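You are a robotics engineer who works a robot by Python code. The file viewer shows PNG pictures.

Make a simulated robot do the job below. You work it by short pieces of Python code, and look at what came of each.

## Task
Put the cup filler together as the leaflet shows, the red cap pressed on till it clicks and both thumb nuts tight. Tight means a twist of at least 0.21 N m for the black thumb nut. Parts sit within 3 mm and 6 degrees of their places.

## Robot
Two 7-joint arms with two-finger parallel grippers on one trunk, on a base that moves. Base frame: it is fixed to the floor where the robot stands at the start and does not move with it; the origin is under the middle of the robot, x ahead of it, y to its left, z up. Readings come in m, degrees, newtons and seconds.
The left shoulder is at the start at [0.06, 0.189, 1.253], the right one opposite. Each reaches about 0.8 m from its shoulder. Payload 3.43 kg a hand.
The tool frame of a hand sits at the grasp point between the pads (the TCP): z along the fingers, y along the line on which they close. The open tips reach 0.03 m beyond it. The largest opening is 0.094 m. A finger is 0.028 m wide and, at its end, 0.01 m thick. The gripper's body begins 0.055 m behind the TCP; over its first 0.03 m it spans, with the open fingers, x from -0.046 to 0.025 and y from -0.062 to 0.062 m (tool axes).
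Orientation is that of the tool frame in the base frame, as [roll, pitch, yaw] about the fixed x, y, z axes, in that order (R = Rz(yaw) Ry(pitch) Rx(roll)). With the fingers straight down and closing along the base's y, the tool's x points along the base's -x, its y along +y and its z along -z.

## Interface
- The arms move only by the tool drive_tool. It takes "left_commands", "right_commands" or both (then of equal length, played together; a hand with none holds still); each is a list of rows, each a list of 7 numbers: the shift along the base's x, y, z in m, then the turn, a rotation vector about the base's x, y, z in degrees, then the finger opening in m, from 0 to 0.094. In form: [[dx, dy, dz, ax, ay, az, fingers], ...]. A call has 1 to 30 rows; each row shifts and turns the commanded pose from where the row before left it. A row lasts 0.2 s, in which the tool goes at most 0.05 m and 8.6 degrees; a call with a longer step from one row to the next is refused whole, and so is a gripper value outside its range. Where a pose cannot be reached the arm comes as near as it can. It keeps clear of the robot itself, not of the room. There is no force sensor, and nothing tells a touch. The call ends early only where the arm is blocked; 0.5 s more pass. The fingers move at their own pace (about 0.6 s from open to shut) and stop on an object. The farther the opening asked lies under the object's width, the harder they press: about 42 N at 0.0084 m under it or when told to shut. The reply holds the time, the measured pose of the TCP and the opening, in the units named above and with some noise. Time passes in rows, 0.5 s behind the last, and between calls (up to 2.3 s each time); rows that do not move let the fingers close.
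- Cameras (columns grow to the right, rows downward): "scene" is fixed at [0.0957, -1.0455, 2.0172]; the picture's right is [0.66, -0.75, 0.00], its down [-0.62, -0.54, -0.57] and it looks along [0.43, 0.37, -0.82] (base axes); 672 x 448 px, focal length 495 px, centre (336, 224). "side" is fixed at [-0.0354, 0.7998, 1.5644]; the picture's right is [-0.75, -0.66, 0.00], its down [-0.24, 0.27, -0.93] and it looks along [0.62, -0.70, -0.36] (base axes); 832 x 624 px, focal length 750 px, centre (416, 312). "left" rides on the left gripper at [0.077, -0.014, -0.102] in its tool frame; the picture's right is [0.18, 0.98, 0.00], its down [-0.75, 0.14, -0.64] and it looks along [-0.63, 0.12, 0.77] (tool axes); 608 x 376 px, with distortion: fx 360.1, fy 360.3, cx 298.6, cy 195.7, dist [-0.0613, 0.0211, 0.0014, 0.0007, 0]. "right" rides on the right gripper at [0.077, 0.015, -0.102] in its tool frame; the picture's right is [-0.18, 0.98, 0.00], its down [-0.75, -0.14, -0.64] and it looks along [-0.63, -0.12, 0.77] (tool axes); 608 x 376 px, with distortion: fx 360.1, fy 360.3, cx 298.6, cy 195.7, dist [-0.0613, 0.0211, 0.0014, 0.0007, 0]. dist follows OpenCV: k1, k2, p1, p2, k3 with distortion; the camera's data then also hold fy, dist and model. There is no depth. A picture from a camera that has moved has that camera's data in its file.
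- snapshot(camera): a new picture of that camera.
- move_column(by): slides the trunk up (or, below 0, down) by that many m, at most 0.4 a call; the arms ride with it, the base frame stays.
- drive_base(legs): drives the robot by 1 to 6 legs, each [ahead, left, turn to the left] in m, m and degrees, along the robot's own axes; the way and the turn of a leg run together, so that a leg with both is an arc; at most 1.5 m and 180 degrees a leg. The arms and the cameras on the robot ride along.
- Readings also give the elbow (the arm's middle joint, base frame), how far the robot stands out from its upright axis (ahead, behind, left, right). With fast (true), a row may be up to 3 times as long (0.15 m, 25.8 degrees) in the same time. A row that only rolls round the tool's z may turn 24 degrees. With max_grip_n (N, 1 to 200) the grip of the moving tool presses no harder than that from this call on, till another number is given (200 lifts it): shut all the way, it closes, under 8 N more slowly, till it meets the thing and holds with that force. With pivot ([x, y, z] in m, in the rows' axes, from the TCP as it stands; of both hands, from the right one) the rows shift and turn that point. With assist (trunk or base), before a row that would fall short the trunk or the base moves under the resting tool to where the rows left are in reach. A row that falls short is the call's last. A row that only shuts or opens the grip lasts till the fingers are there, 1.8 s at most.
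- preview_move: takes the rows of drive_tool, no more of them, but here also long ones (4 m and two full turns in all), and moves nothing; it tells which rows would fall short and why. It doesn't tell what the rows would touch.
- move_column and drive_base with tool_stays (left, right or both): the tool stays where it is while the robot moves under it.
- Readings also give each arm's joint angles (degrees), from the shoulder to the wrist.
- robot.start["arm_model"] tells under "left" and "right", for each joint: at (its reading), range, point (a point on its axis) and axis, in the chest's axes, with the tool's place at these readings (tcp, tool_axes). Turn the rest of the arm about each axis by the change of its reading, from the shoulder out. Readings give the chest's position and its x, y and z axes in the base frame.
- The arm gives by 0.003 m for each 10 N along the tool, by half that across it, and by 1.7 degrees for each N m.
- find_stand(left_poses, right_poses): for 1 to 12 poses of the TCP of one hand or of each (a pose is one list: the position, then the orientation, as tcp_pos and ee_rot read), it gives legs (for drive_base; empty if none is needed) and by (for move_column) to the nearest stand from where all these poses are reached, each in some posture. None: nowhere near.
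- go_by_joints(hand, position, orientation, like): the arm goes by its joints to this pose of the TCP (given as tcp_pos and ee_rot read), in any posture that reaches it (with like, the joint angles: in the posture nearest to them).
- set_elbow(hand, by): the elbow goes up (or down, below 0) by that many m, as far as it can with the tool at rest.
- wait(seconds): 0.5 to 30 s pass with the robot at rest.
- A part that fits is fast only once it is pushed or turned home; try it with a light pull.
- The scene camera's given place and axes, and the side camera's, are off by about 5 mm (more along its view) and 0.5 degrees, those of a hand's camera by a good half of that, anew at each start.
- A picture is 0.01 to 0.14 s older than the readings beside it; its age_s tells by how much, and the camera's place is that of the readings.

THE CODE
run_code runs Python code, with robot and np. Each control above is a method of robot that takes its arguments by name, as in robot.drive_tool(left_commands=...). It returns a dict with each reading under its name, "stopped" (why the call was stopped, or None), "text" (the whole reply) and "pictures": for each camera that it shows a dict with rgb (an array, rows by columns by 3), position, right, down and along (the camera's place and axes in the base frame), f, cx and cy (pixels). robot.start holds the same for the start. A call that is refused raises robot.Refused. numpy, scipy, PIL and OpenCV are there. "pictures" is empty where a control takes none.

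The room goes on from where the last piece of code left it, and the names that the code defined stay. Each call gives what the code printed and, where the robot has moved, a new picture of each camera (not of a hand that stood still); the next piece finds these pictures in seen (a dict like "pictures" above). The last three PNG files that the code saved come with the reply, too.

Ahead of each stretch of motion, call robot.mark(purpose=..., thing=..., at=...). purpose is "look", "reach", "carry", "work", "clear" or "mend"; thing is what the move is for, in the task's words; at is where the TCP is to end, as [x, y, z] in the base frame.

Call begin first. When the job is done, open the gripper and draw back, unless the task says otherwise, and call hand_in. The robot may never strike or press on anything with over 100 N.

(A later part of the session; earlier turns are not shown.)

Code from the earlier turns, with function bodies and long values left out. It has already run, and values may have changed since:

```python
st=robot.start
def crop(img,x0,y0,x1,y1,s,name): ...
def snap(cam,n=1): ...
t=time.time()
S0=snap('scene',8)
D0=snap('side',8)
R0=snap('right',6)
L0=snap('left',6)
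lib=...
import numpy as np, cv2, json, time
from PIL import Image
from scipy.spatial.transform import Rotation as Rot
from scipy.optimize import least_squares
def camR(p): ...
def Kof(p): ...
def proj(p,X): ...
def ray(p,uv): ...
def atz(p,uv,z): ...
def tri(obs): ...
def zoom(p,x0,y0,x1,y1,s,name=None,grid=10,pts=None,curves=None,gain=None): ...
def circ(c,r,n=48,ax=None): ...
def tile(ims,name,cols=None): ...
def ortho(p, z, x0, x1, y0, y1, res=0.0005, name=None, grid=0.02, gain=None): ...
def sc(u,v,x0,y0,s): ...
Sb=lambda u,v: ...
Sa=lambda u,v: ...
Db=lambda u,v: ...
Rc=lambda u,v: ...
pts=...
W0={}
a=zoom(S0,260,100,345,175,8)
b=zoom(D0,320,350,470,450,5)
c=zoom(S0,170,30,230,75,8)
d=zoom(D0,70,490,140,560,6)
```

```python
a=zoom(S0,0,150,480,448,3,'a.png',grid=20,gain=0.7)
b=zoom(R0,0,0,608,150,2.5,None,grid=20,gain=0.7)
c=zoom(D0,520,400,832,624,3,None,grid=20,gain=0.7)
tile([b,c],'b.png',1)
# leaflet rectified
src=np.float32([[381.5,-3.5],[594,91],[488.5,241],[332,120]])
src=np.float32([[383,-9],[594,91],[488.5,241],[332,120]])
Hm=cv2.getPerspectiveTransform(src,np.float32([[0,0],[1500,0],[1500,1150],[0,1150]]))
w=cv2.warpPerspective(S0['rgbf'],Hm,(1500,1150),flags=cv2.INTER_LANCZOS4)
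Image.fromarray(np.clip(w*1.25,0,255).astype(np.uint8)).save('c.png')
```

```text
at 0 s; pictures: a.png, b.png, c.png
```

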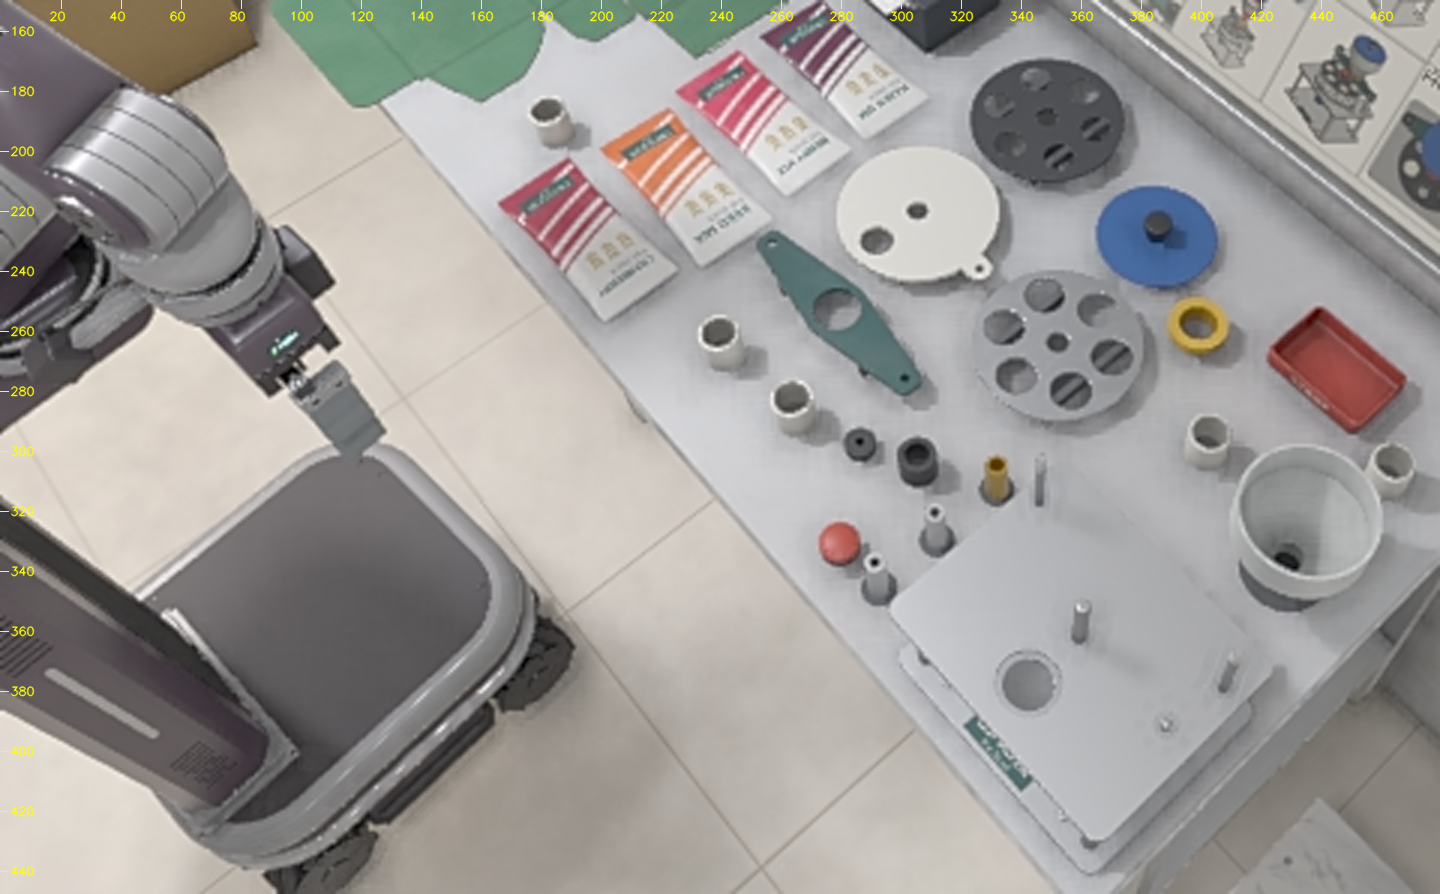

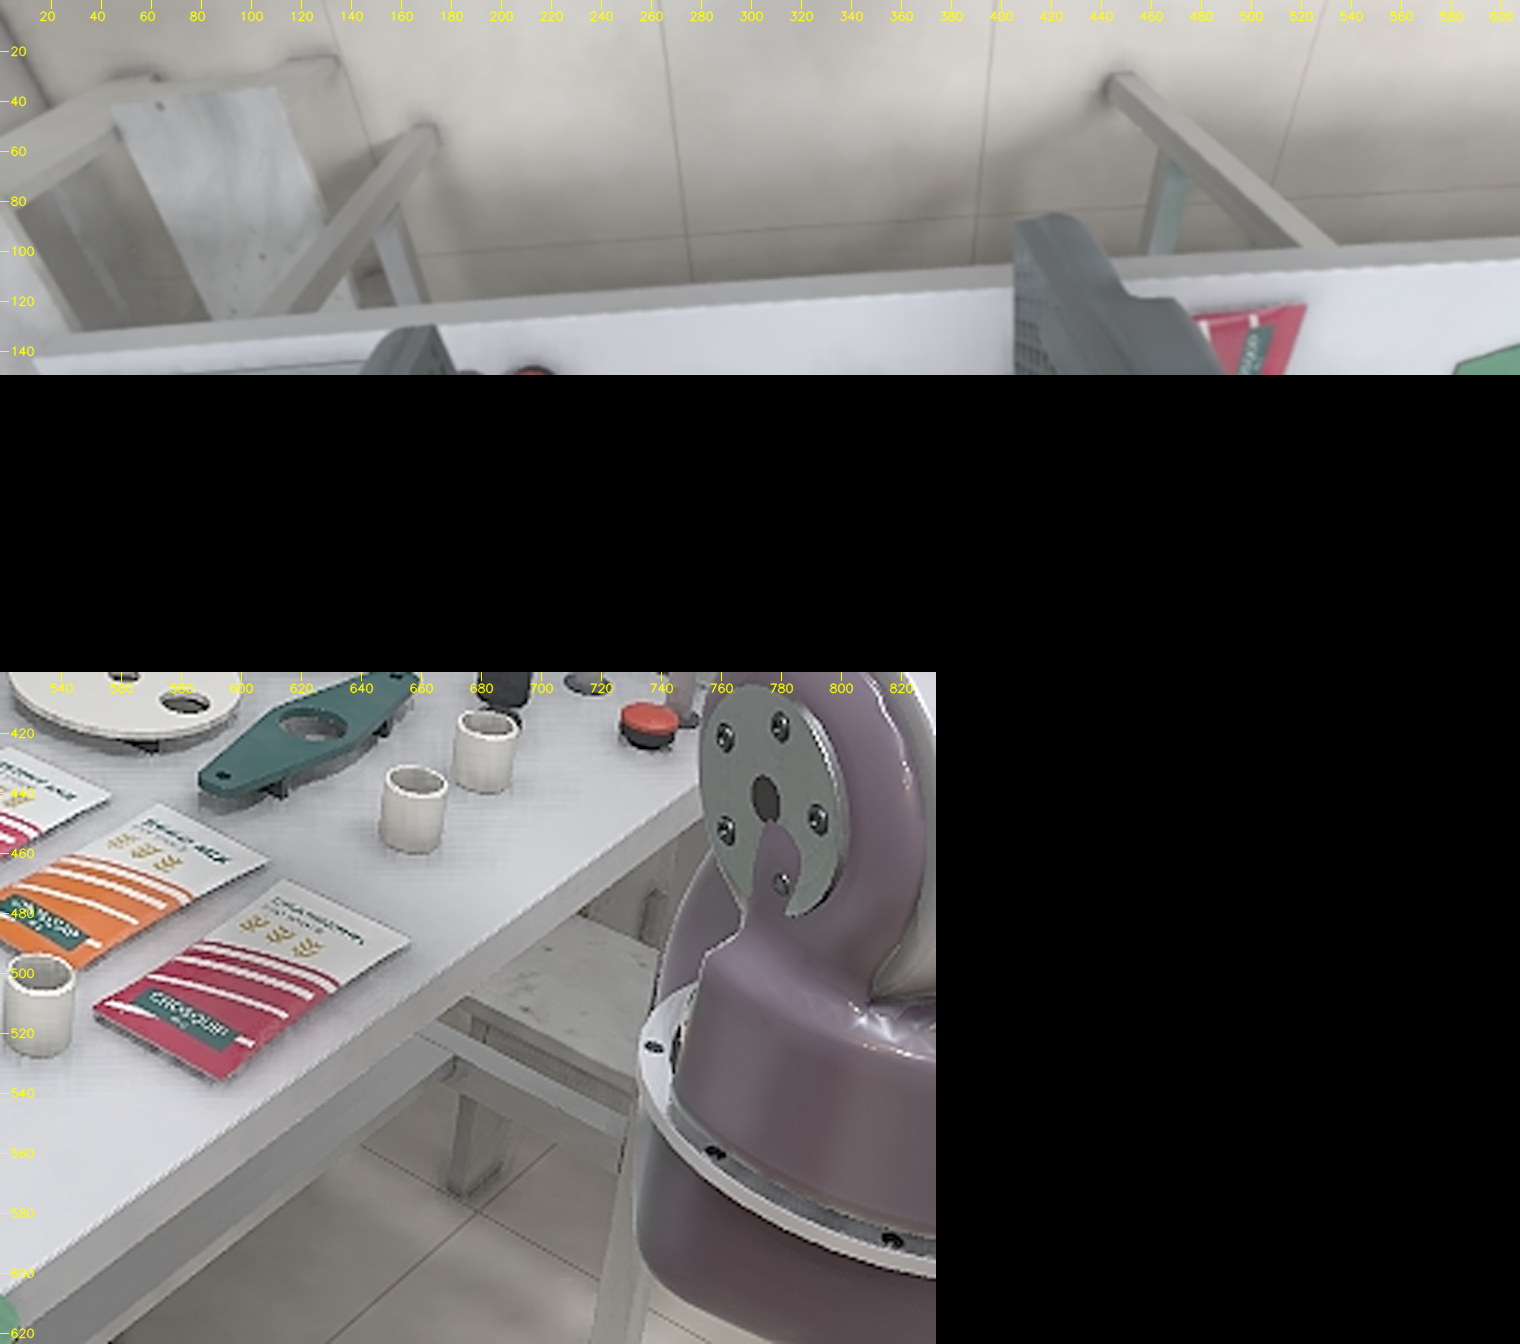

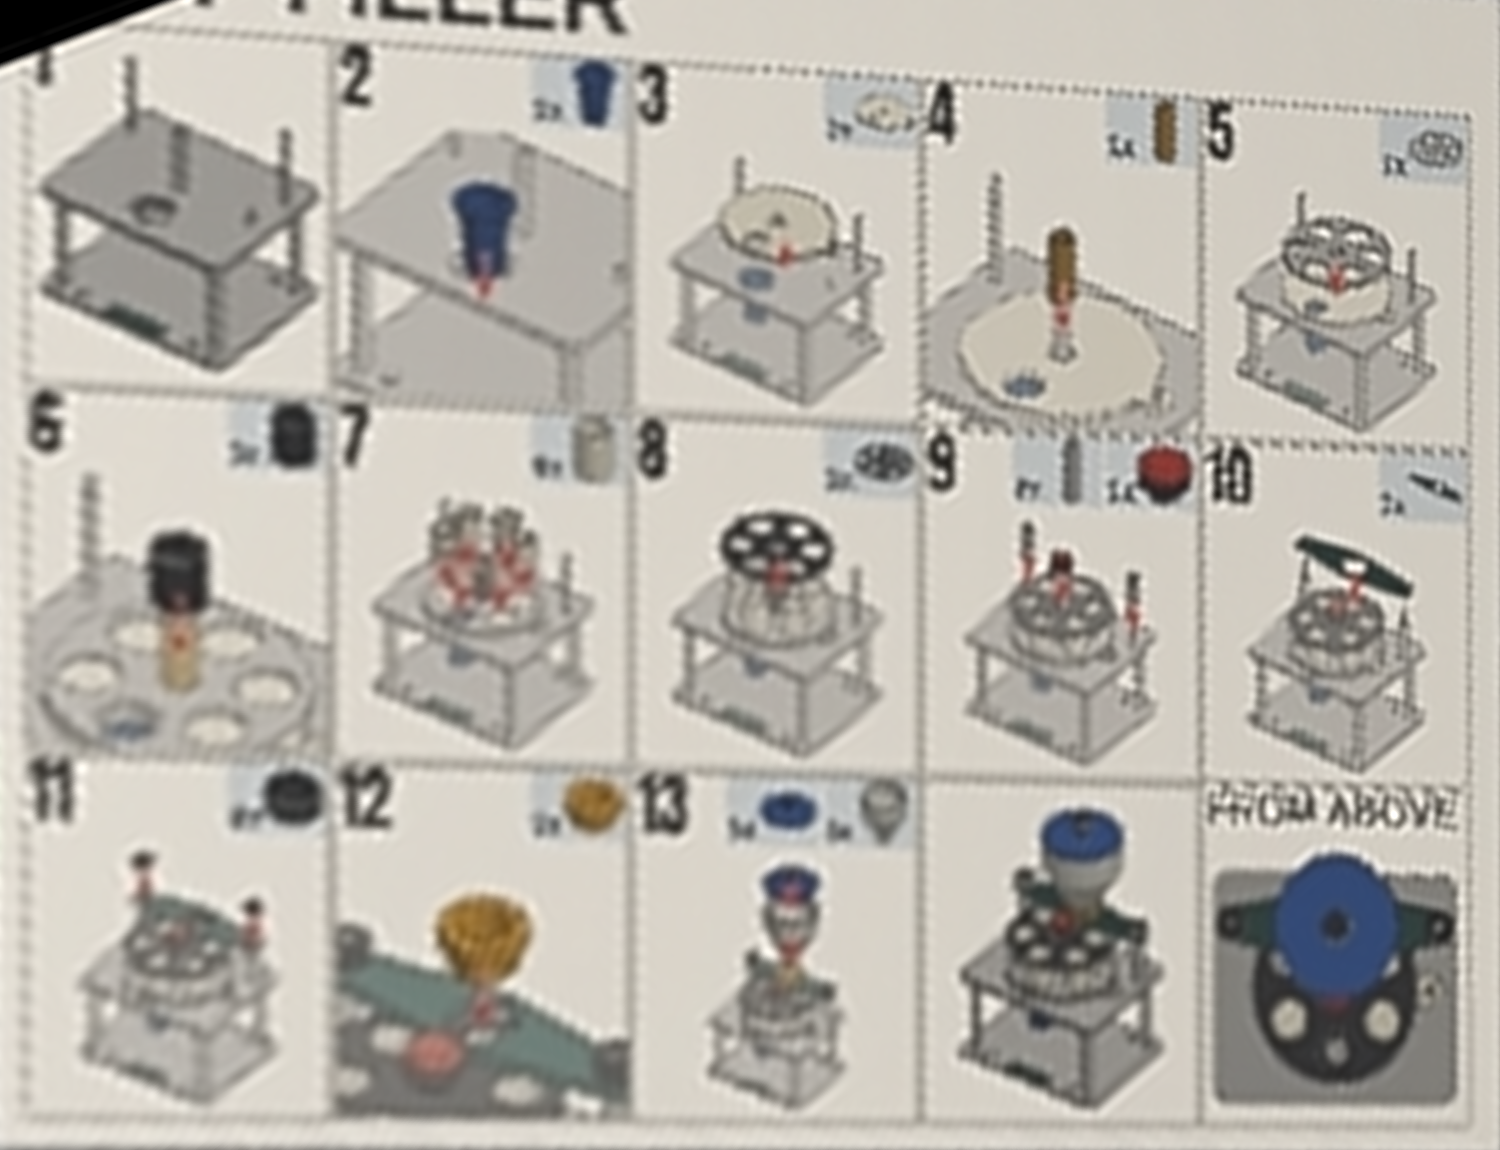

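```python
print('legs', atz(R0,(172,52),0), atz(R0,(448,31),0), atz(R0,(132,25),0),atz(R0,(58,28),0))
print('table edge', [atz(R0,u,0.805) for u in [(14,143),(300,122),(600,103)]],[atz(S0,u,0.805) for u in [(126,184),(250,328),(352,446),(523,290)]])
print('base', [atz(S0,u,0.27) for u in [(122,300),(175,350),(140,400),(90,438),(50,345)]], atz(S0,(188,368),0.05),atz(S0,(95,445),0.05))
for k,o in {'chute':[(S0,(291,122)),(D0,(380.5,400.3))],'nut2':[(S0,(278,116.7)),(D0,(346.5,429.7))],'cupF':[(S0,(200.5,46.3)),(D0,(100.7,517.3))],
 'cupE':[(S0,(182,187)),(D0,(532.5,500)),(L0,(256,104)),(R0,(538,177))],'box1':[(S0,(309,117.3)),(D0,(380.5,377.8))],'box2':[(S0,(332.5,136.5)),(D0,(422,361.7))],'box3':[(S0,(284,133.5)),(D0,(415.5,396.5))],
 'leafBL':[(S0,(332,120)),(D0,(534.5,232.5))],'trayc':[(S0,(317.5,107)),(D0,(515,238))]}.items():
    X,e=tri(o); W0[k]=X; print(k,X,e)
a=zoom(S0,230,20,600,290,3,None,grid=20,gain=0.8)
b=zoom(D0,330,160,730,380,3,None,grid=20,gain=0.8)
tile([a,b],'a.png',1)
kin=r'''
AM=robot.start['arm_model']
def _T(pt,ax,a):
    R=Rot.from_rotvec(np.asarray(ax)/np.linalg.norm(ax)*np.radians(a)).as_matrix(); T=np.eye(4);T[:3,:3]=R;T[:3,3]=np.asarray(pt)-R@np.asarray(pt);return T
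def fk(h,q,allp=False):
    m=AM[h];T=np.eye(4);ps=[]
    for i in range(7):
        ps.append((T@np.r_[m['point'][i],1])[:3]); T=T@_T(m['point'][i],m['axis'][i],q[i]-m['at'][i])
    E=np.eye(4);E[:3,:3]=np.array(m['tool_axes']).T;E[:3,3]=m['tcp'];E=T@E
    return (E,np.array(ps)) if allp else E
def ik(h,pos,R,chest,head=0,q0=None):
    Rz=Rot.from_euler('z',head,degrees=True).as_matrix(); p=Rz.T@(np.asarray(pos)-chest); Rt=Rz.T@R
    rg=np.array(AM[h]['range']);q0=np.array(AM[h]['at'] if q0 is None else q0,float)
    def f(q):
        E=fk(h,q);return np.r_[(E[:3,3]-p)*1000,Rot.from_matrix(E[:3,:3]@Rt.T).as_rotvec()*200,(q-q0)*0.002]
    s=least_squares(f,np.clip(q0,rg[:,0]+.01,rg[:,1]-.01),bounds=(rg[:,0],rg[:,1]),max_nfev=60)
    return s.x,np.linalg.norm(s.fun[:6])
def Rdown(yaw=0,tilt=0,tdir=None):
    # fingers down; yaw=0: camera on the robot's side. tilt>0: fingertips lean toward azimuth tdir
    R=Rot.from_euler('z',yaw,degrees=True).as_matrix()@np.diag([-1.,1,-1])
    if tilt:
        a=np.radians(yaw if tdir is None else tdir); R=Rot.from_rotvec(np.array([np.sin(a),-np.cos(a),0])*np.radians(tilt)).as_matrix()@R
    return R
def eul(R): return Rot.from_matrix(R).as_euler('xyz',degrees=True)
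def Rof(e): return Rot.from_euler('xyz',e,degrees=True).as_matrix()
'''
open('kin.py','w').write(kin); exec(kin)
for ch in [1.10,1.18,1.25,1.33,1.41]:
  for z in [0.86,1.02,1.12]:
    ok=[d for d in np.arange(0.12,0.66,0.04) if ik('right',[0.06+d,-0.189,z],Rdown(),np.array([0,0,ch]),q0=[0,30,10,90,0,30,0])[1]<1]
    print(ch,z,np.round(ok[:1]+ok[-1:],2))
```

```text
legs [ 0.3965 -0.9522  0.    ] [0.5057 0.0294 0.    ] [ 0.28   -1.0535  0.    ] [ 0.2345 -1.3174  0.    ]
table edge [array([ 0.2821, -0.9602,  0.805 ]), array([ 0.3383, -0.4727,  0.805 ]), array([0.3885, 0.0014, 0.805 ])] [array([0.408 , 0.1029, 0.805 ]), array([ 0.3322, -0.5438,  0.805 ]), array([ 0.2879, -0.9266,  0.805 ]), array([ 0.8961, -1.025 ,  0.805 ])]
base [array([0.1903, 0.1365, 0.27  ]), array([ 0.1982, -0.178 ,  0.27  ]), array([ 0.0064, -0.2286,  0.27  ]), array([-0.1763, -0.205 ,  0.27  ]), array([-0.0907,  0.1833,  0.27  ])] [ 0.1981 -0.1678  0.05  ] [-0.2122 -0.1342  0.05  ]
chute [ 0.9015 -0.1443  0.8574] [[-0.8, 2.5], [-1.1, -1.2]]
nut2 [ 0.9163 -0.0637  0.8197] [[-0.9, 2.6], [-1.1, -1.2]]
cupF [0.9726 0.4029 0.846 ] [[-0.9, 3.4], [-0.9, -1.2]]
cupE [ 0.5003 -0.0835  0.8401] [[2.1, 3.2], [-0.8, 0.1], [-0.3, -1.7], [2.1, 2.3]]
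box1 [ 0.9436 -0.1883  0.8769] [[-0.7, 2.2], [-1.0, -1.1]]
box2 [ 0.9302 -0.3028  0.8771] [[-0.6, 1.8], [-0.9, -1.0]]
box3 [ 0.8373 -0.1771  0.8753] [[-0.8, 2.4], [-1.1, -1.1]]
leafBL [ 0.7614 -0.4522  1.1643] [[-0.5, 1.7], [-1.0, -1.1]]
trayc [ 0.7703 -0.3956  1.1639] [[-0.7, 2.4], [-1.3, -1.5]]
1.1 0.86 [0.12 0.52]
1.1 1.02 [0.2  0.44]
1.1 1.12 []
1.18 0.86 [0.12 0.56]
1.18 1.02 [0.16 0.48]
1.18 1.12 [0.2 0.4]
1.25 0.86 [0.12 0.52]
1.25 1.02 [0.12 0.52]
1.25 1.12 [0.16 0.48]
1.33 0.86 [0.12 0.52]
1.33 1.02 [0.12 0.56]
1.33 1.12 [0.12 0.52]
1.41 0.86 [0.12 0.48]
1.41 1.02 [0.12 0.52]
1.41 1.12 [0.12 0.56]
at 0 s; pictures: a.png
```

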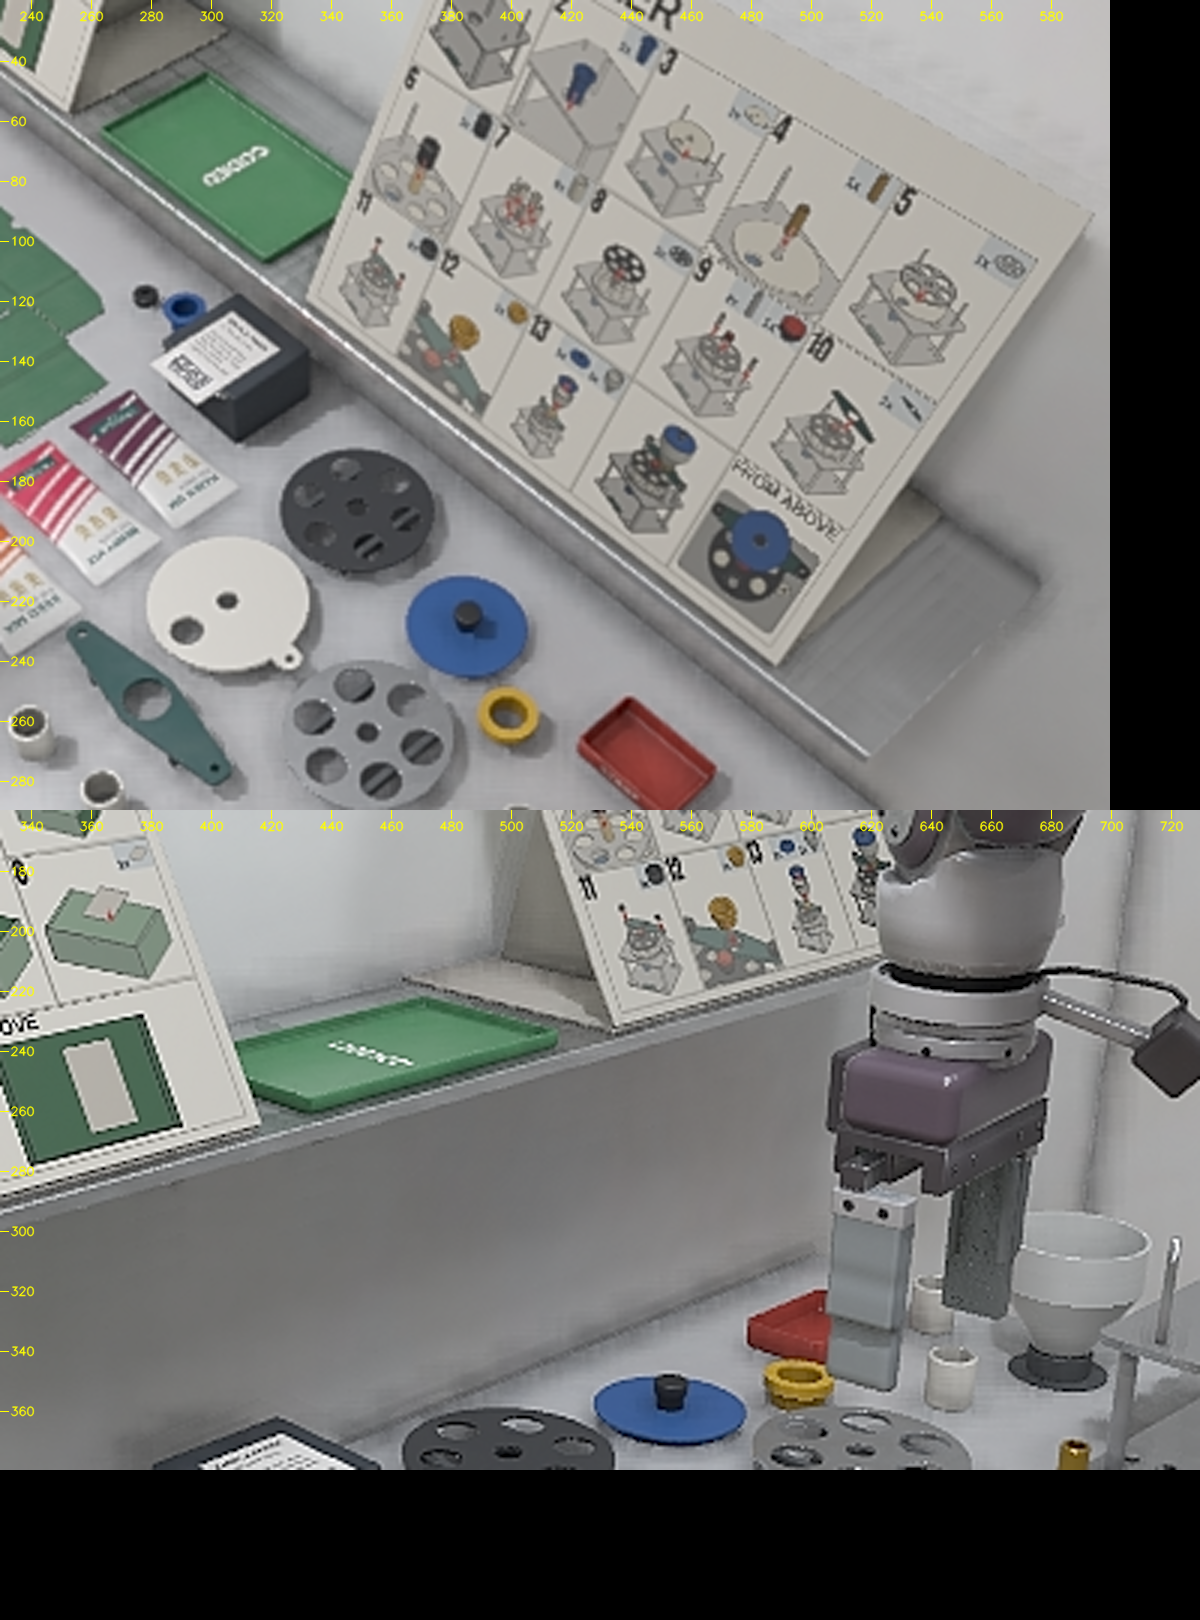

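```python
r=robot.snapshot(camera='right'); print(r.keys())
for i in range(5):
    p=robot.snapshot(camera='right')['pictures']['right']; print(p['position'],p['along'],p['right'],p['age_s'])
print([a for a in dir(robot) if not a.startswith('_')])
a=zoom(R0,30,70,230,290,4,None,grid=20,gain=0.6); b=zoom(R0,380,70,580,290,4,None,grid=20,gain=0.6)
tile([a,b],'a.png')
a=zoom(D0,590,220,740,365,6,'b.png',grid=10,gain=0.7)
```

```text
dict_keys(['stopped', 'text', 'taken', 'pictures'])
[ 0.0646 -0.4247  1.3209] [ 0.6308 -0.1166 -0.7671] [0.1841 0.9829 0.002 ] 0.101
[ 0.0646 -0.4247  1.3209] [ 0.6308 -0.1166 -0.7671] [0.1841 0.9829 0.002 ] 0.101
[ 0.0646 -0.4247  1.3209] [ 0.6308 -0.1166 -0.7671] [0.1841 0.9829 0.002 ] 0.101
[ 0.0646 -0.4247  1.3209] [ 0.6308 -0.1166 -0.7671] [0.1841 0.9829 0.002 ] 0.101
[ 0.0646 -0.4247  1.3209] [ 0.6308 -0.1166 -0.7671] [0.1841 0.9829 0.002 ] 0.101
['Refused', 'start']
at 0 s; pictures: a.png, b.png
```

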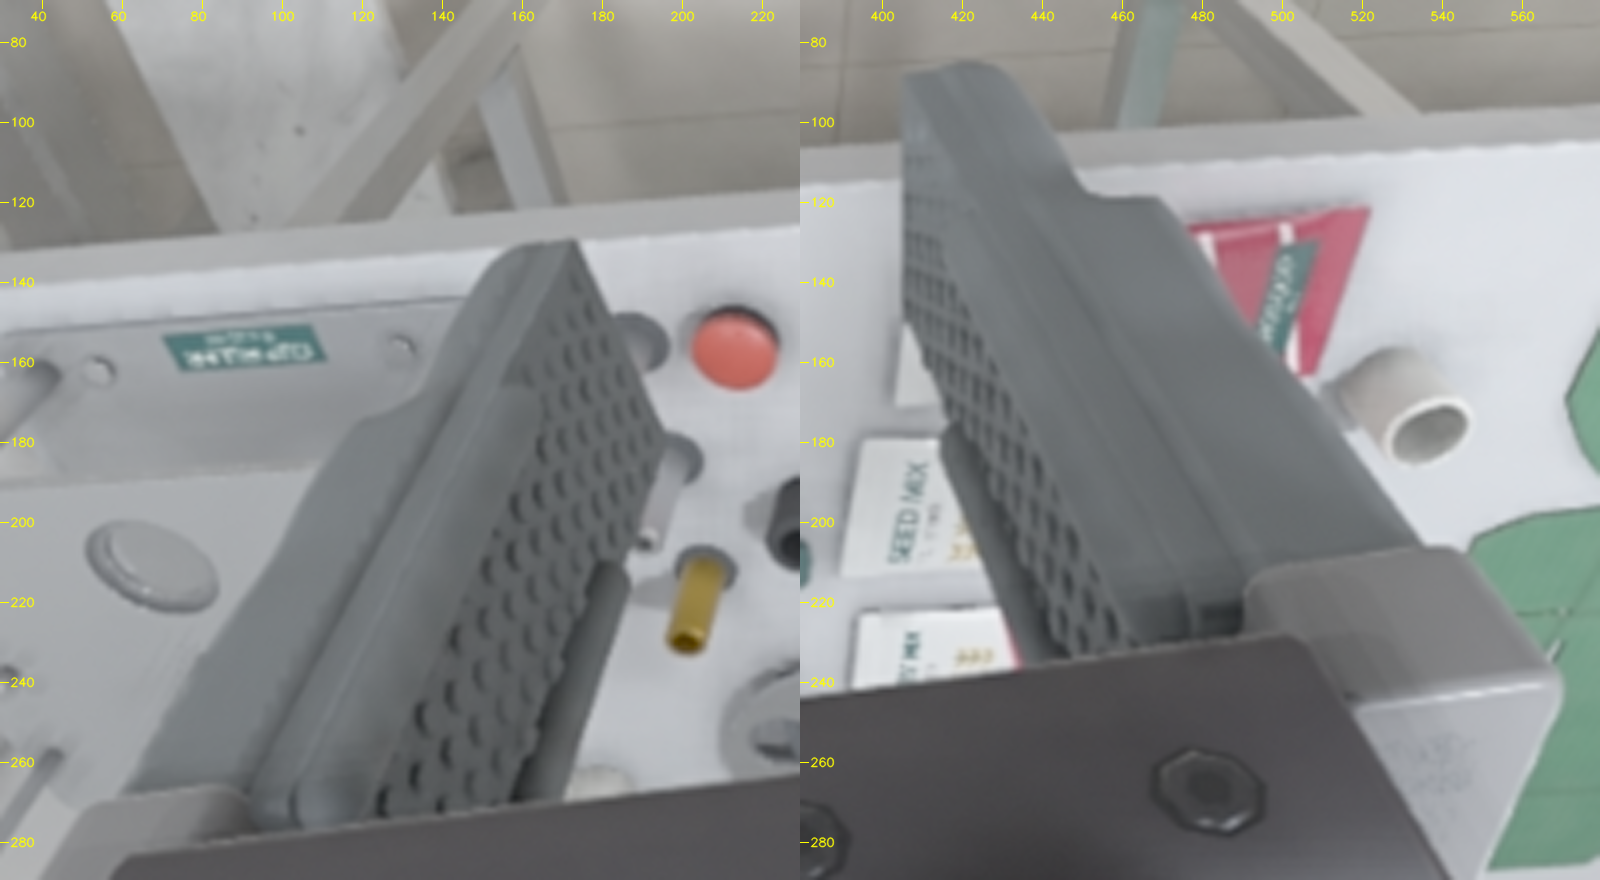

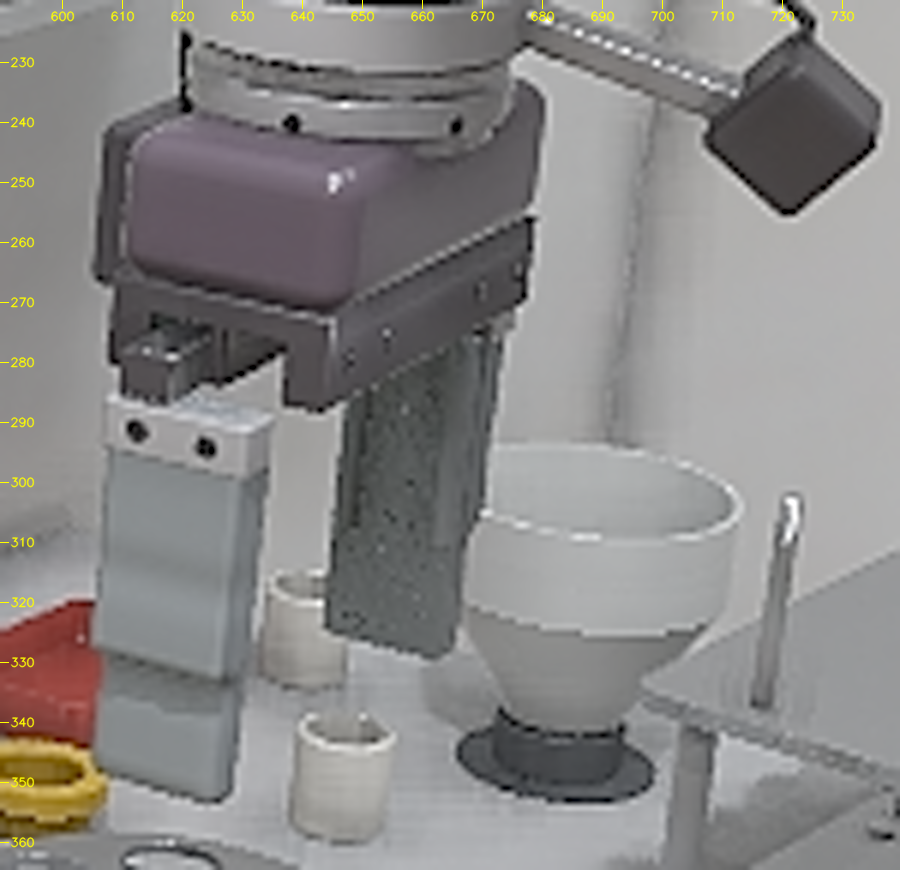

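```python
def camT(p):
    T=np.eye(4);T[:3,:3]=camR(p).T;T[:3,3]=p['position'];return T
def tcpT(r,h):
    T=np.eye(4);T[:3,:3]=Rof(r[h+'_ee_rot']);T[:3,3]=r[h+'_tcp_pos'];return T
for h,p in (('right',R0),('left',L0)):
    M=np.linalg.inv(tcpT(st,h))@camT(p); print(h);print(M)
M=np.linalg.inv(tcpT(st,'right'))@camT(R0)
pc=dict(R0);pc['position']=M[:3,3];pc['right'],pc['down'],pc['along']=M[:3,0],M[:3,1],M[:3,2]
def atax(p,uv,ax,val):
    v=ray(p,uv);o=np.asarray(p['position']);return o+v*(val-o[ax])/v[ax]
for n,uv in {'Ltip near in':(173,129.3),'Ltip far in':(195.3,177),'Rtip near':(405.5,88),'Rtip far':(405.5,147)}.items():
    print(n,atax(pc,uv,2,0.03),atax(pc,uv,1,0.047*np.sign(uv[0]-300)))
for uv in [(405.5,88),(418,85),(428,86),(435,92),(450,117),(468,119),(490,150),(535,206),(173,129.3),(160,130),(152,135),(134,168),(119,175),(100,207),(62,266)]:
    print(uv,atax(pc,uv,0,0.014))
TH=np.radians(-6.6); U=np.array([np.cos(TH),np.sin(TH),0]); V=np.array([-np.sin(TH),np.cos(TH),0])
uvz=lambda X:np.array([X@U,X@V,X[2]]); xyz=lambda u,v,z:u*U+v*V+np.array([0,0,z])
for k,X in W0.items(): print(k,np.round(uvz(X),3),end='; ')
```

```text
right
[[-0.1824 -0.754  -0.631   0.0789]
 [ 0.9832 -0.1411 -0.1155  0.0144]
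 [-0.002  -0.6415  0.7671 -0.1017]
 [ 0.      0.      0.      1.    ]]
left
[[ 0.1837 -0.7536 -0.6311  0.0772]
 [ 0.983   0.1415  0.1171 -0.013 ]
 [ 0.0011 -0.6419  0.7668 -0.1012]
 [ 0.      0.      0.      1.    ]]
Ltip near in [ 0.0157 -0.0503  0.03  ] [ 0.0189 -0.047   0.0233]
Ltip far in [-0.0097 -0.05    0.03  ] [-0.0055 -0.047   0.0238]
Rtip near [0.0162 0.0448 0.03  ] [0.0117 0.047  0.0394]
Rtip far [-0.011   0.0448  0.03  ] [-0.0174  0.047   0.0395]
(405.5, 88) [0.014  0.0459 0.0346]
(418, 85) [0.014  0.051  0.0354]
(428, 86) [0.014  0.0543 0.0331]
(435, 92) [0.014  0.0553 0.0271]
(450, 117) [0.014  0.0545 0.0072]
(468, 119) [0.014  0.0594 0.0042]
(490, 150) [ 0.014   0.0589 -0.0145]
(535, 206) [ 0.014   0.0596 -0.0391]
(173, 129.3) [ 0.014  -0.052   0.0335]
(160, 130) [ 0.014  -0.0586  0.0351]
(152, 135) [ 0.014  -0.0612  0.0317]
(134, 168) [ 0.014  -0.0602  0.0073]
(119, 175) [ 0.014  -0.0652  0.0041]
(100, 207) [ 0.014  -0.0647 -0.0138]
(62, 266) [ 0.014  -0.0652 -0.0385]
cupA [ 0.479 -0.354  0.842]; cupB [ 0.486 -0.45   0.844]; brass [ 0.572 -0.621  0.856]; spacer [ 0.534 -0.562  0.838]; sl1 [ 0.503 -0.62   0.864]; sl2 [ 0.439 -0.616  0.865]; red [ 0.436 -0.574  0.826]; nut1 [ 0.506 -0.512  0.827]; brL [ 0.58  -0.297  0.825]; brR [ 0.578 -0.494  0.827]; brC [ 0.578 -0.396  0.825]; wC [ 0.706 -0.353  0.827]; wH [ 0.657 -0.36   0.823]; wT [ 0.706 -0.444  0.828]; gC [ 0.707 -0.552  0.827]; kC [ 0.88  -0.354  0.827]; lid [ 0.864 -0.525  0.838]; yel [ 0.816 -0.626  0.829]; cupC [ 0.734 -0.714  0.847]; cupD [ 0.83  -0.84   0.847]; postLb [ 0.555 -0.687  0.925]; postLt [ 0.557 -0.685  1.004]; postRb [ 0.553 -0.887  0.926]; postRt [ 0.554 -0.885  1.003]; shb [ 0.503 -0.786  0.924]; sht [ 0.505 -0.784  0.988]; hop [ 0.706 -0.836  0.927]; hole [ 0.45  -0.788  0.926];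 pin [ 0.502 -0.877  0.932]; chute [ 0.912 -0.04   0.857]; nut2 [0.918 0.042 0.82 ]; cupF [0.92  0.512 0.846]; cupE [ 0.507 -0.025  0.84 ]; box1 [ 0.959 -0.079  0.877]; box2 [ 0.959 -0.194  0.877]; box3 [ 0.852 -0.08   0.875]; leafBL [ 0.808 -0.362  1.164]; trayc [ 0.811 -0.304  1.164];
at 0 s; pictures: none, as the robot has not moved
```

```python
print('carton',[np.round(uvz(atz(S0,u,0)),3) for u in [(56,181),(85,164)]])
print('legs',uvz(atz(R0,(172,52),0)),uvz(atz(R0,(448,31),0)))
print('L0 floor things',[np.round(uvz(atz(L0,u,0)),3) for u in [(548,90),(590,75),(608,100),(315,20)]])
HD=-6.6
def chk(h,u,v,z,yaw,tilt,ub,vb,ch,tdir=None):
    q,e=ik(h,xyz(u,v,z),Rdown(yaw+HD,tilt,None if tdir is None else tdir+HD),xyz(ub,vb,ch),HD,q0=[0,40,20,70,0,30,0])
    E,ps=fk(h,q,True); return np.round(q).astype(int).tolist(),round(e,1),'elb',np.round(ps[3]+[ub,vb,ch],2),'wr',np.round(ps[5]+[ub,vb,ch],2)
for ub,vb in [(0.2,0.15),(0.22,0.2)]:
  for ch in [1.15,1.25]:
    for tilt in [30,40]:
        print(ub,vb,ch,tilt,'cupF',chk('left',0.91,0.51,0.85,12,tilt,ub,vb,ch))
        print('          chute',chk('right',0.90,-0.04,0.87,0,tilt,ub,vb,ch))
print(robot.find_stand(left_poses=[list(xyz(0.91,0.51,0.85))+list(eul(Rdown(5,35)))],right_poses=[list(xyz(0.90,-0.04,0.87))+list(eul(Rdown(HD,35)))]))
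zoom(S0,0,0,230,200,5,'a.png',grid=20,gain=0.7)
```

```text
carton [array([0.25 , 1.198, 0.   ]), array([0.417, 1.205, 0.   ])]
legs [ 0.5034 -0.9003  0.    ] [0.499  0.0874 0.    ]
L0 floor things [array([0.522, 1.063, 0.   ]), array([0.421, 1.177, 0.   ]), array([0.479, 1.328, 0.   ]), array([0.561, 0.114, 0.   ])]
0.2 0.15 1.15 30 cupF ([15, 86, 2, 32, 3, 30, -5], np.float64(0.0), 'elb', array([0.57, 0.42, 1.13]), 'wr', array([0.81, 0.49, 1.03]))
          chute ([0, 68, 14, 48, 1, 20, -1], np.float64(0.0), 'elb', array([ 0.57, -0.04,  1.2 ]), 'wr', array([ 0.8 , -0.04,  1.05]))
0.2 0.15 1.15 40 cupF ([15, 75, 16, 40, 12, 10, -14], np.float64(0.0), 'elb', array([0.56, 0.42, 1.16]), 'wr', array([0.78, 0.48, 1.01]))
          chute ([0, 62, 24, 52, 5, 2, -5], np.float64(0.0), 'elb', array([ 0.56, -0.04,  1.2 ]), 'wr', array([ 0.77, -0.04,  1.03]))
0.2 0.15 1.25 30 cupF ([15, 112, -12, 20, 3, 29, -5], np.float64(15.2), 'elb', array([0.55, 0.42, 1.13]), 'wr', array([0.79, 0.48, 1.03]))
          chute ([0, 89, 7, 35, 1, 18, -1], np.float64(0.0), 'elb', array([ 0.57, -0.04,  1.2 ]), 'wr', array([ 0.8 , -0.04,  1.05]))
0.2 0.15 1.25 40 cupF ([15, 109, -6, 22, 8, 16, -10], np.float64(0.0), 'elb', array([0.55, 0.42, 1.13]), 'wr', array([0.78, 0.48, 1.01]))
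          chute ([0, 85, 10, 47, -8, -2, 8], np.float64(0.0), 'elb', array([ 0.57, -0.04,  1.22]), 'wr', array([ 0.77, -0.04,  1.03]))
0.22 0.2 1.15 30 cupF ([11, 72, 13, 46, -2, 19, 4], np.float64(0.0), 'elb', array([0.59, 0.45, 1.18]), 'wr', array([0.81, 0.49, 1.03]))
          chute ([6, 62, 20, 52, 11, 16, -15], np.float64(0.0), 'elb', array([ 0.58, -0.02,  1.21]), 'wr', array([ 0.8 , -0.04,  1.05]))
0.22 0.2 1.15 40 cupF ([10, 62, 32, 41, -14, 4, 15], np.float64(0.0), 'elb', array([0.57, 0.44, 1.18]), 'wr', array([0.78, 0.48, 1.01]))
          chute ([6, 50, 53, 30, 28, 9, -32], np.float64(0.0), 'elb', array([ 0.55, -0.02,  1.18]), 'wr', array([ 0.77, -0.04,  1.03]))
0.22 0.2 1.25 30 cupF ([11, 96, 3, 31, -2, 20, 3], np.float64(0.0), 'elb', array([0.58, 0.45, 1.17]), 'wr', array([0.81, 0.49, 1.03]))
          chute ([6, 81, 16, 40, 13, 14, -17], np.float64(0.0), 'elb', array([ 0.59, -0.02,  1.22]), 'wr', array([ 0.8 , -0.04,  1.05]))
0.22 0.2 1.25 40 cupF ([10, 95, -4, 51, 27, -2, -25], np.float64(0.0), 'elb', array([0.59, 0.45, 1.2 ]), 'wr', array([0.78, 0.48, 1.01]))
          chute ([6, 83, 8, 57, -29, -8, 24], np.float64(0.0), 'elb', array([ 0.59, -0.02,  1.24]), 'wr', array([ 0.77, -0.04,  1.03]))
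{'stopped': None, 'text': 'legs: [[0.375, 0.3, 0.0]]\nby: -0.1', 'legs': [[0.375, 0.3, 0.0]], 'by': -0.1, 'pictures': {}}
at 0 s; pictures: scene, side, a.png
```

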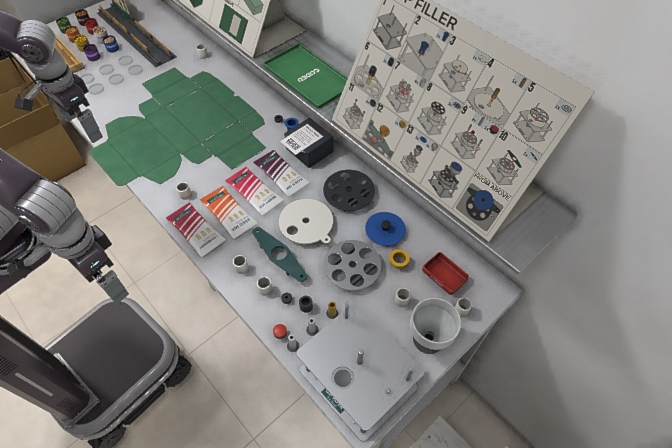

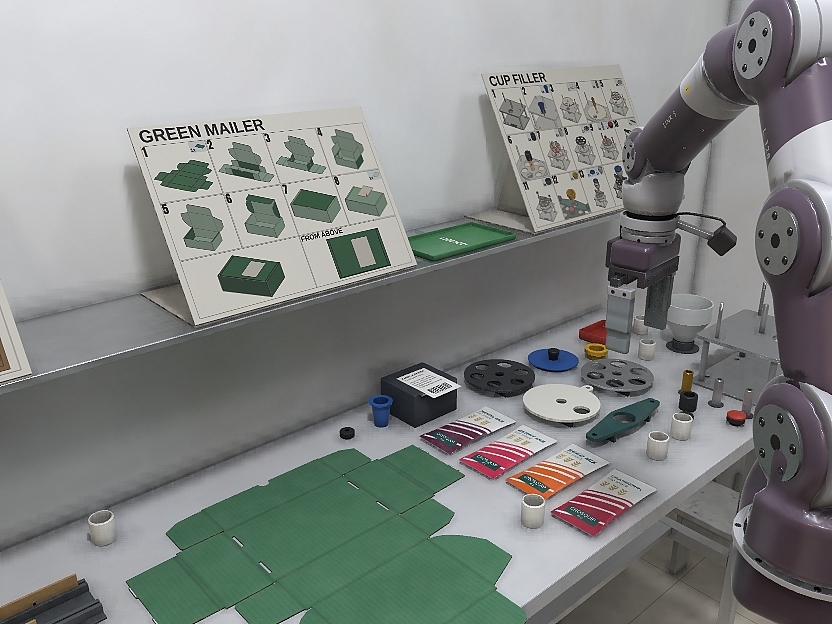

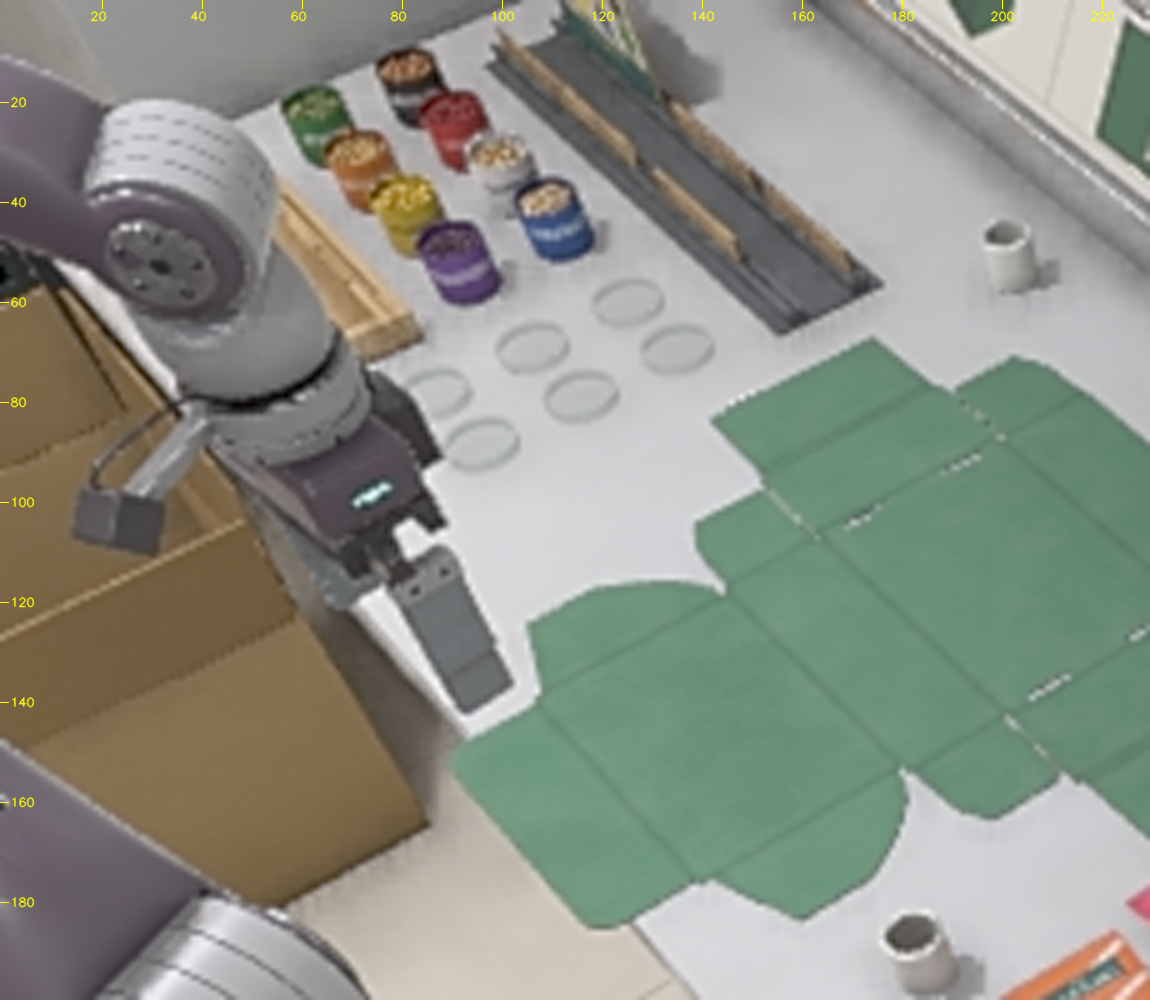

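```python
mot=r'''
from scipy.spatial.transform import Slerp
LOG=[]; LAST={'r':robot.start}
def rec(r,quiet=False):
    LAST['r']=r; e={k:v for k,v in r.items() if k not in('pictures','text')}
    e['cam']={h:camT(r['pictures'][h]) for h in ('left','right') if h in r.get('pictures',{})}
    LOG.append(e)
    if r.get('stopped'): print('STOPPED:',r['stopped'])
    return r
MNT={}
for h,s in (('right',1),('left',-1)):
    al=np.array([-0.631,-0.1168*s,0.767]);al/=np.linalg.norm(al); rt=np.array([-0.1168*s,0.631,0]);rt/=np.linalg.norm(rt)
    T=np.eye(4);T[:3,:3]=np.c_[rt,np.cross(al,rt),al];T[:3,3]=[0.0773,0.0144*s,-0.1018];MNT[h]=T
def here(h):
    p=robot.snapshot(camera=h)['pictures'][h]
    return camT(p)@np.linalg.inv(MNT[h])
def show(h,T=None):
    T=here(h) if T is None else T; r=LAST['r']
    Rr=Rot.from_matrix(Rot.from_euler('z',-HD,degrees=True).as_matrix()@T[:3,:3]@np.diag([-1.,1,-1])).as_euler('xyz',degrees=True)
    print(h,'uvz',np.round(uvz(T[:3,3]),4),'rot',np.round(Rr,2),'open',r.get(h+'_opening'),'q',r.get(h+'_joint angles'),'chest',r.get('chest position'))
    return T
def path(T0,o0,wps,v=0.2,w=38,blend=0.04,vend=0.03,acc=0.45,n=None):
    # wps: list of (pos,R,opening[,speed]); returns poses per row along a rounded path
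    Ps=[T0[:3,3]]+[np.asarray(a[0],float) for a in wps]; Rs=[T0[:3,:3]]
    Os=[o0]
    for a in wps: Rs.append(Rs[-1] if a[1] is None else a[1]); Os.append(Os[-1] if a[2] is None else a[2])
    vs=[a[3] if len(a)>3 else v for a in wps]
    L=[max(np.linalg.norm(Ps[i+1]-Ps[i]),Rot.from_matrix(Rs[i+1]@Rs[i].T).magnitude()*57.3/w*vs[i],1e-4) for i in range(len(wps))]
    S=np.r_[0,np.cumsum(L)]; N=3000; s=np.linspace(0,S[-1],N)
    Pp=np.array([np.interp(s,S,np.array(Ps)[:,k]) for k in range(3)]).T
    for i in range(1,len(wps)):
        b=min(blend if np.isscalar(blend) else blend[i-1],L[i-1]*0.49,L[i]*0.49); m=np.abs(s-S[i])<b
        if not m.any(): continue
        A=Ps[i]+(Ps[i-1]-Ps[i])*b/L[i-1];B=Ps[i]+(Ps[i+1]-Ps[i])*b/L[i];t=((s[m]-S[i]+b)/(2*b))[:,None]
        Pp[m]=(1-t)**2*A+2*t*(1-t)*Ps[i]+t*t*B
    vm=np.array(vs)[np.clip(np.searchsorted(S,s,'right')-1,0,len(vs)-1)].astype(float); ds=s[1]
    vm[0]=min(vm[0],0.06);vm[-1]=min(vm[-1],vend)
    for i in range(1,N): vm[i]=min(vm[i],np.sqrt(vm[i-1]**2+2*acc*ds))
    for i in range(N-2,-1,-1): vm[i]=min(vm[i],np.sqrt(vm[i+1]**2+2*acc*0.7*ds))
    t=np.r_[0,np.cumsum(ds/((vm[1:]+vm[:-1])/2))]
    k=max(1,int(np.ceil(t[-1]/0.2))); k=max(k,n or 0)
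    si=np.interp(np.linspace(0,t[-1],k+1)[1:],t,s); si[-1]=S[-1]
    pos=np.array([np.interp(si,s,Pp[:,j]) for j in range(3)]).T
    rot=Slerp(S,Rot.from_matrix(Rs))(np.clip(si,0,S[-1])).as_matrix()
    op=np.array(Os)[np.clip(np.searchsorted(S,si-1e-9,'left'),1,len(S)-1)]
    rows=[];pp=Ps[0];RR=Rs[0]
    for a,b,c in zip(pos,rot,op):
        rows.append([*map(float,a-pp),*map(float,np.degrees(Rot.from_matrix(b@RR.T).as_rotvec())),float(c)]);pp=a;RR=b
    return rows
OPEN={'left':0.094,'right':0.094}
def run(left=None,right=None,**kw):
    n=max(len(left or []),len(right or [])); a={}
    for h,x in (('left',left),('right',right)):
        if x: a[h]=list(x)+[[0,0,0,0,0,0,x[-1][6]]]*(n-len(x))
    for i in range(0,n,30):
        r=rec(robot.drive_tool(**{h+'_commands':x[i:i+30] for h,x in a.items()},**kw))
        for h,x in a.items(): OPEN[h]=x[i:i+30][-1][6]
        if r.get('stopped'): print(r['text']); break
    return r
def pre(h,rows):
    if len(rows)>30:
        m=int(np.ceil(len(rows)/30)); o=[]
        for i in range(0,len(rows),m):
            g=np.array(rows[i:i+m]);R=Rot.identity()
            for x in g: R=Rot.from_rotvec(np.radians(x[3:6]))*R
            o.append([*map(float,g[:,:3].sum(0)),*map(float,np.degrees(R.as_rotvec())),float(g[-1,6])])
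        rows=o
    return robot.preview_move(**{h+'_commands':rows})['text']
def W(u,v,z,yaw=None,tilt=0,o=None,sp=None):
    a=(xyz(u,v,z),None if yaw is None else Rdown(yaw+HD,tilt),o)
    return a if sp is None else a+(sp,)
def mark(pu,th,at): robot.mark(purpose=pu,thing=th,at=[float(round(x,4)) for x in at])
'''
open('mot.py','w').write(mot); exec(mot)
rec(robot.start)
mark('reach','white cup (far left) and blue chute',xyz(0.91,0.51,0.855))
tgt=xyz(0.21,0.19,0)-np.array([0,-0.0025,0]); d=Rot.from_euler('z',3.3,degrees=True).apply(tgt)
r=rec(robot.drive_base(legs=[[float(d[0]),float(d[1]),-6.7]]))
print(r['text']); show('left');show('right'); print(uvz(np.array(r['chest position'])))
```

```text
clock: 2.6
left_tcp_pos: [0.5688, 0.0734, 1.2104]
left_ee_rot: [179.9, -0.1, 173.0]
left_opening: 0.0939
left_joint angles: [-39.8, 18.8, -1.6, 108.0, 0.0, 54.8, 39.8]
left_elbow: [0.4026, 0.2511, 1.5443]
right_tcp_pos: [0.3203, -0.2862, 1.2188]
right_ee_rot: [179.9, -0.1, 173.0]
right_opening: 0.0941
right_joint angles: [71.6, -0.2, -0.6, 130.4, 0.0, 50.5, -71.6]
right_elbow: [0.273, -0.0618, 1.5704]
trunk travel left (down, up): [-0.825, 0.165]
robot x, y, heading: [0.2311, 0.1654, -7.0]
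stands out: [0.4, 0.263, 0.28, 0.501]
chest position: [0.2314, 0.1657, 1.2527]
chest axes: [[0.9926, -0.1215, -0.0003], [0.1215, 0.9926, 0.0011], [0.0002, -0.0012, 1.0]]
left uvz [0.5563 0.139  1.2107] rot [ 0.08  0.07 -0.25] open 0.0939 q [-39.8, 18.8, -1.6, 108.0, 0.0, 54.8, 39.8] chest [0.2314, 0.1657, 1.2527]
right uvz [ 0.3508 -0.2479  1.2193] rot [ 0.14  0.03 -0.45] open 0.0941 q [71.6, -0.2, -0.6, 130.4, 0.0, 50.5, -71.6] chest [0.2314, 0.1657, 1.2527]
[0.2108 0.1912 1.2527]
at 3 s; pictures: scene, right, left, side
```

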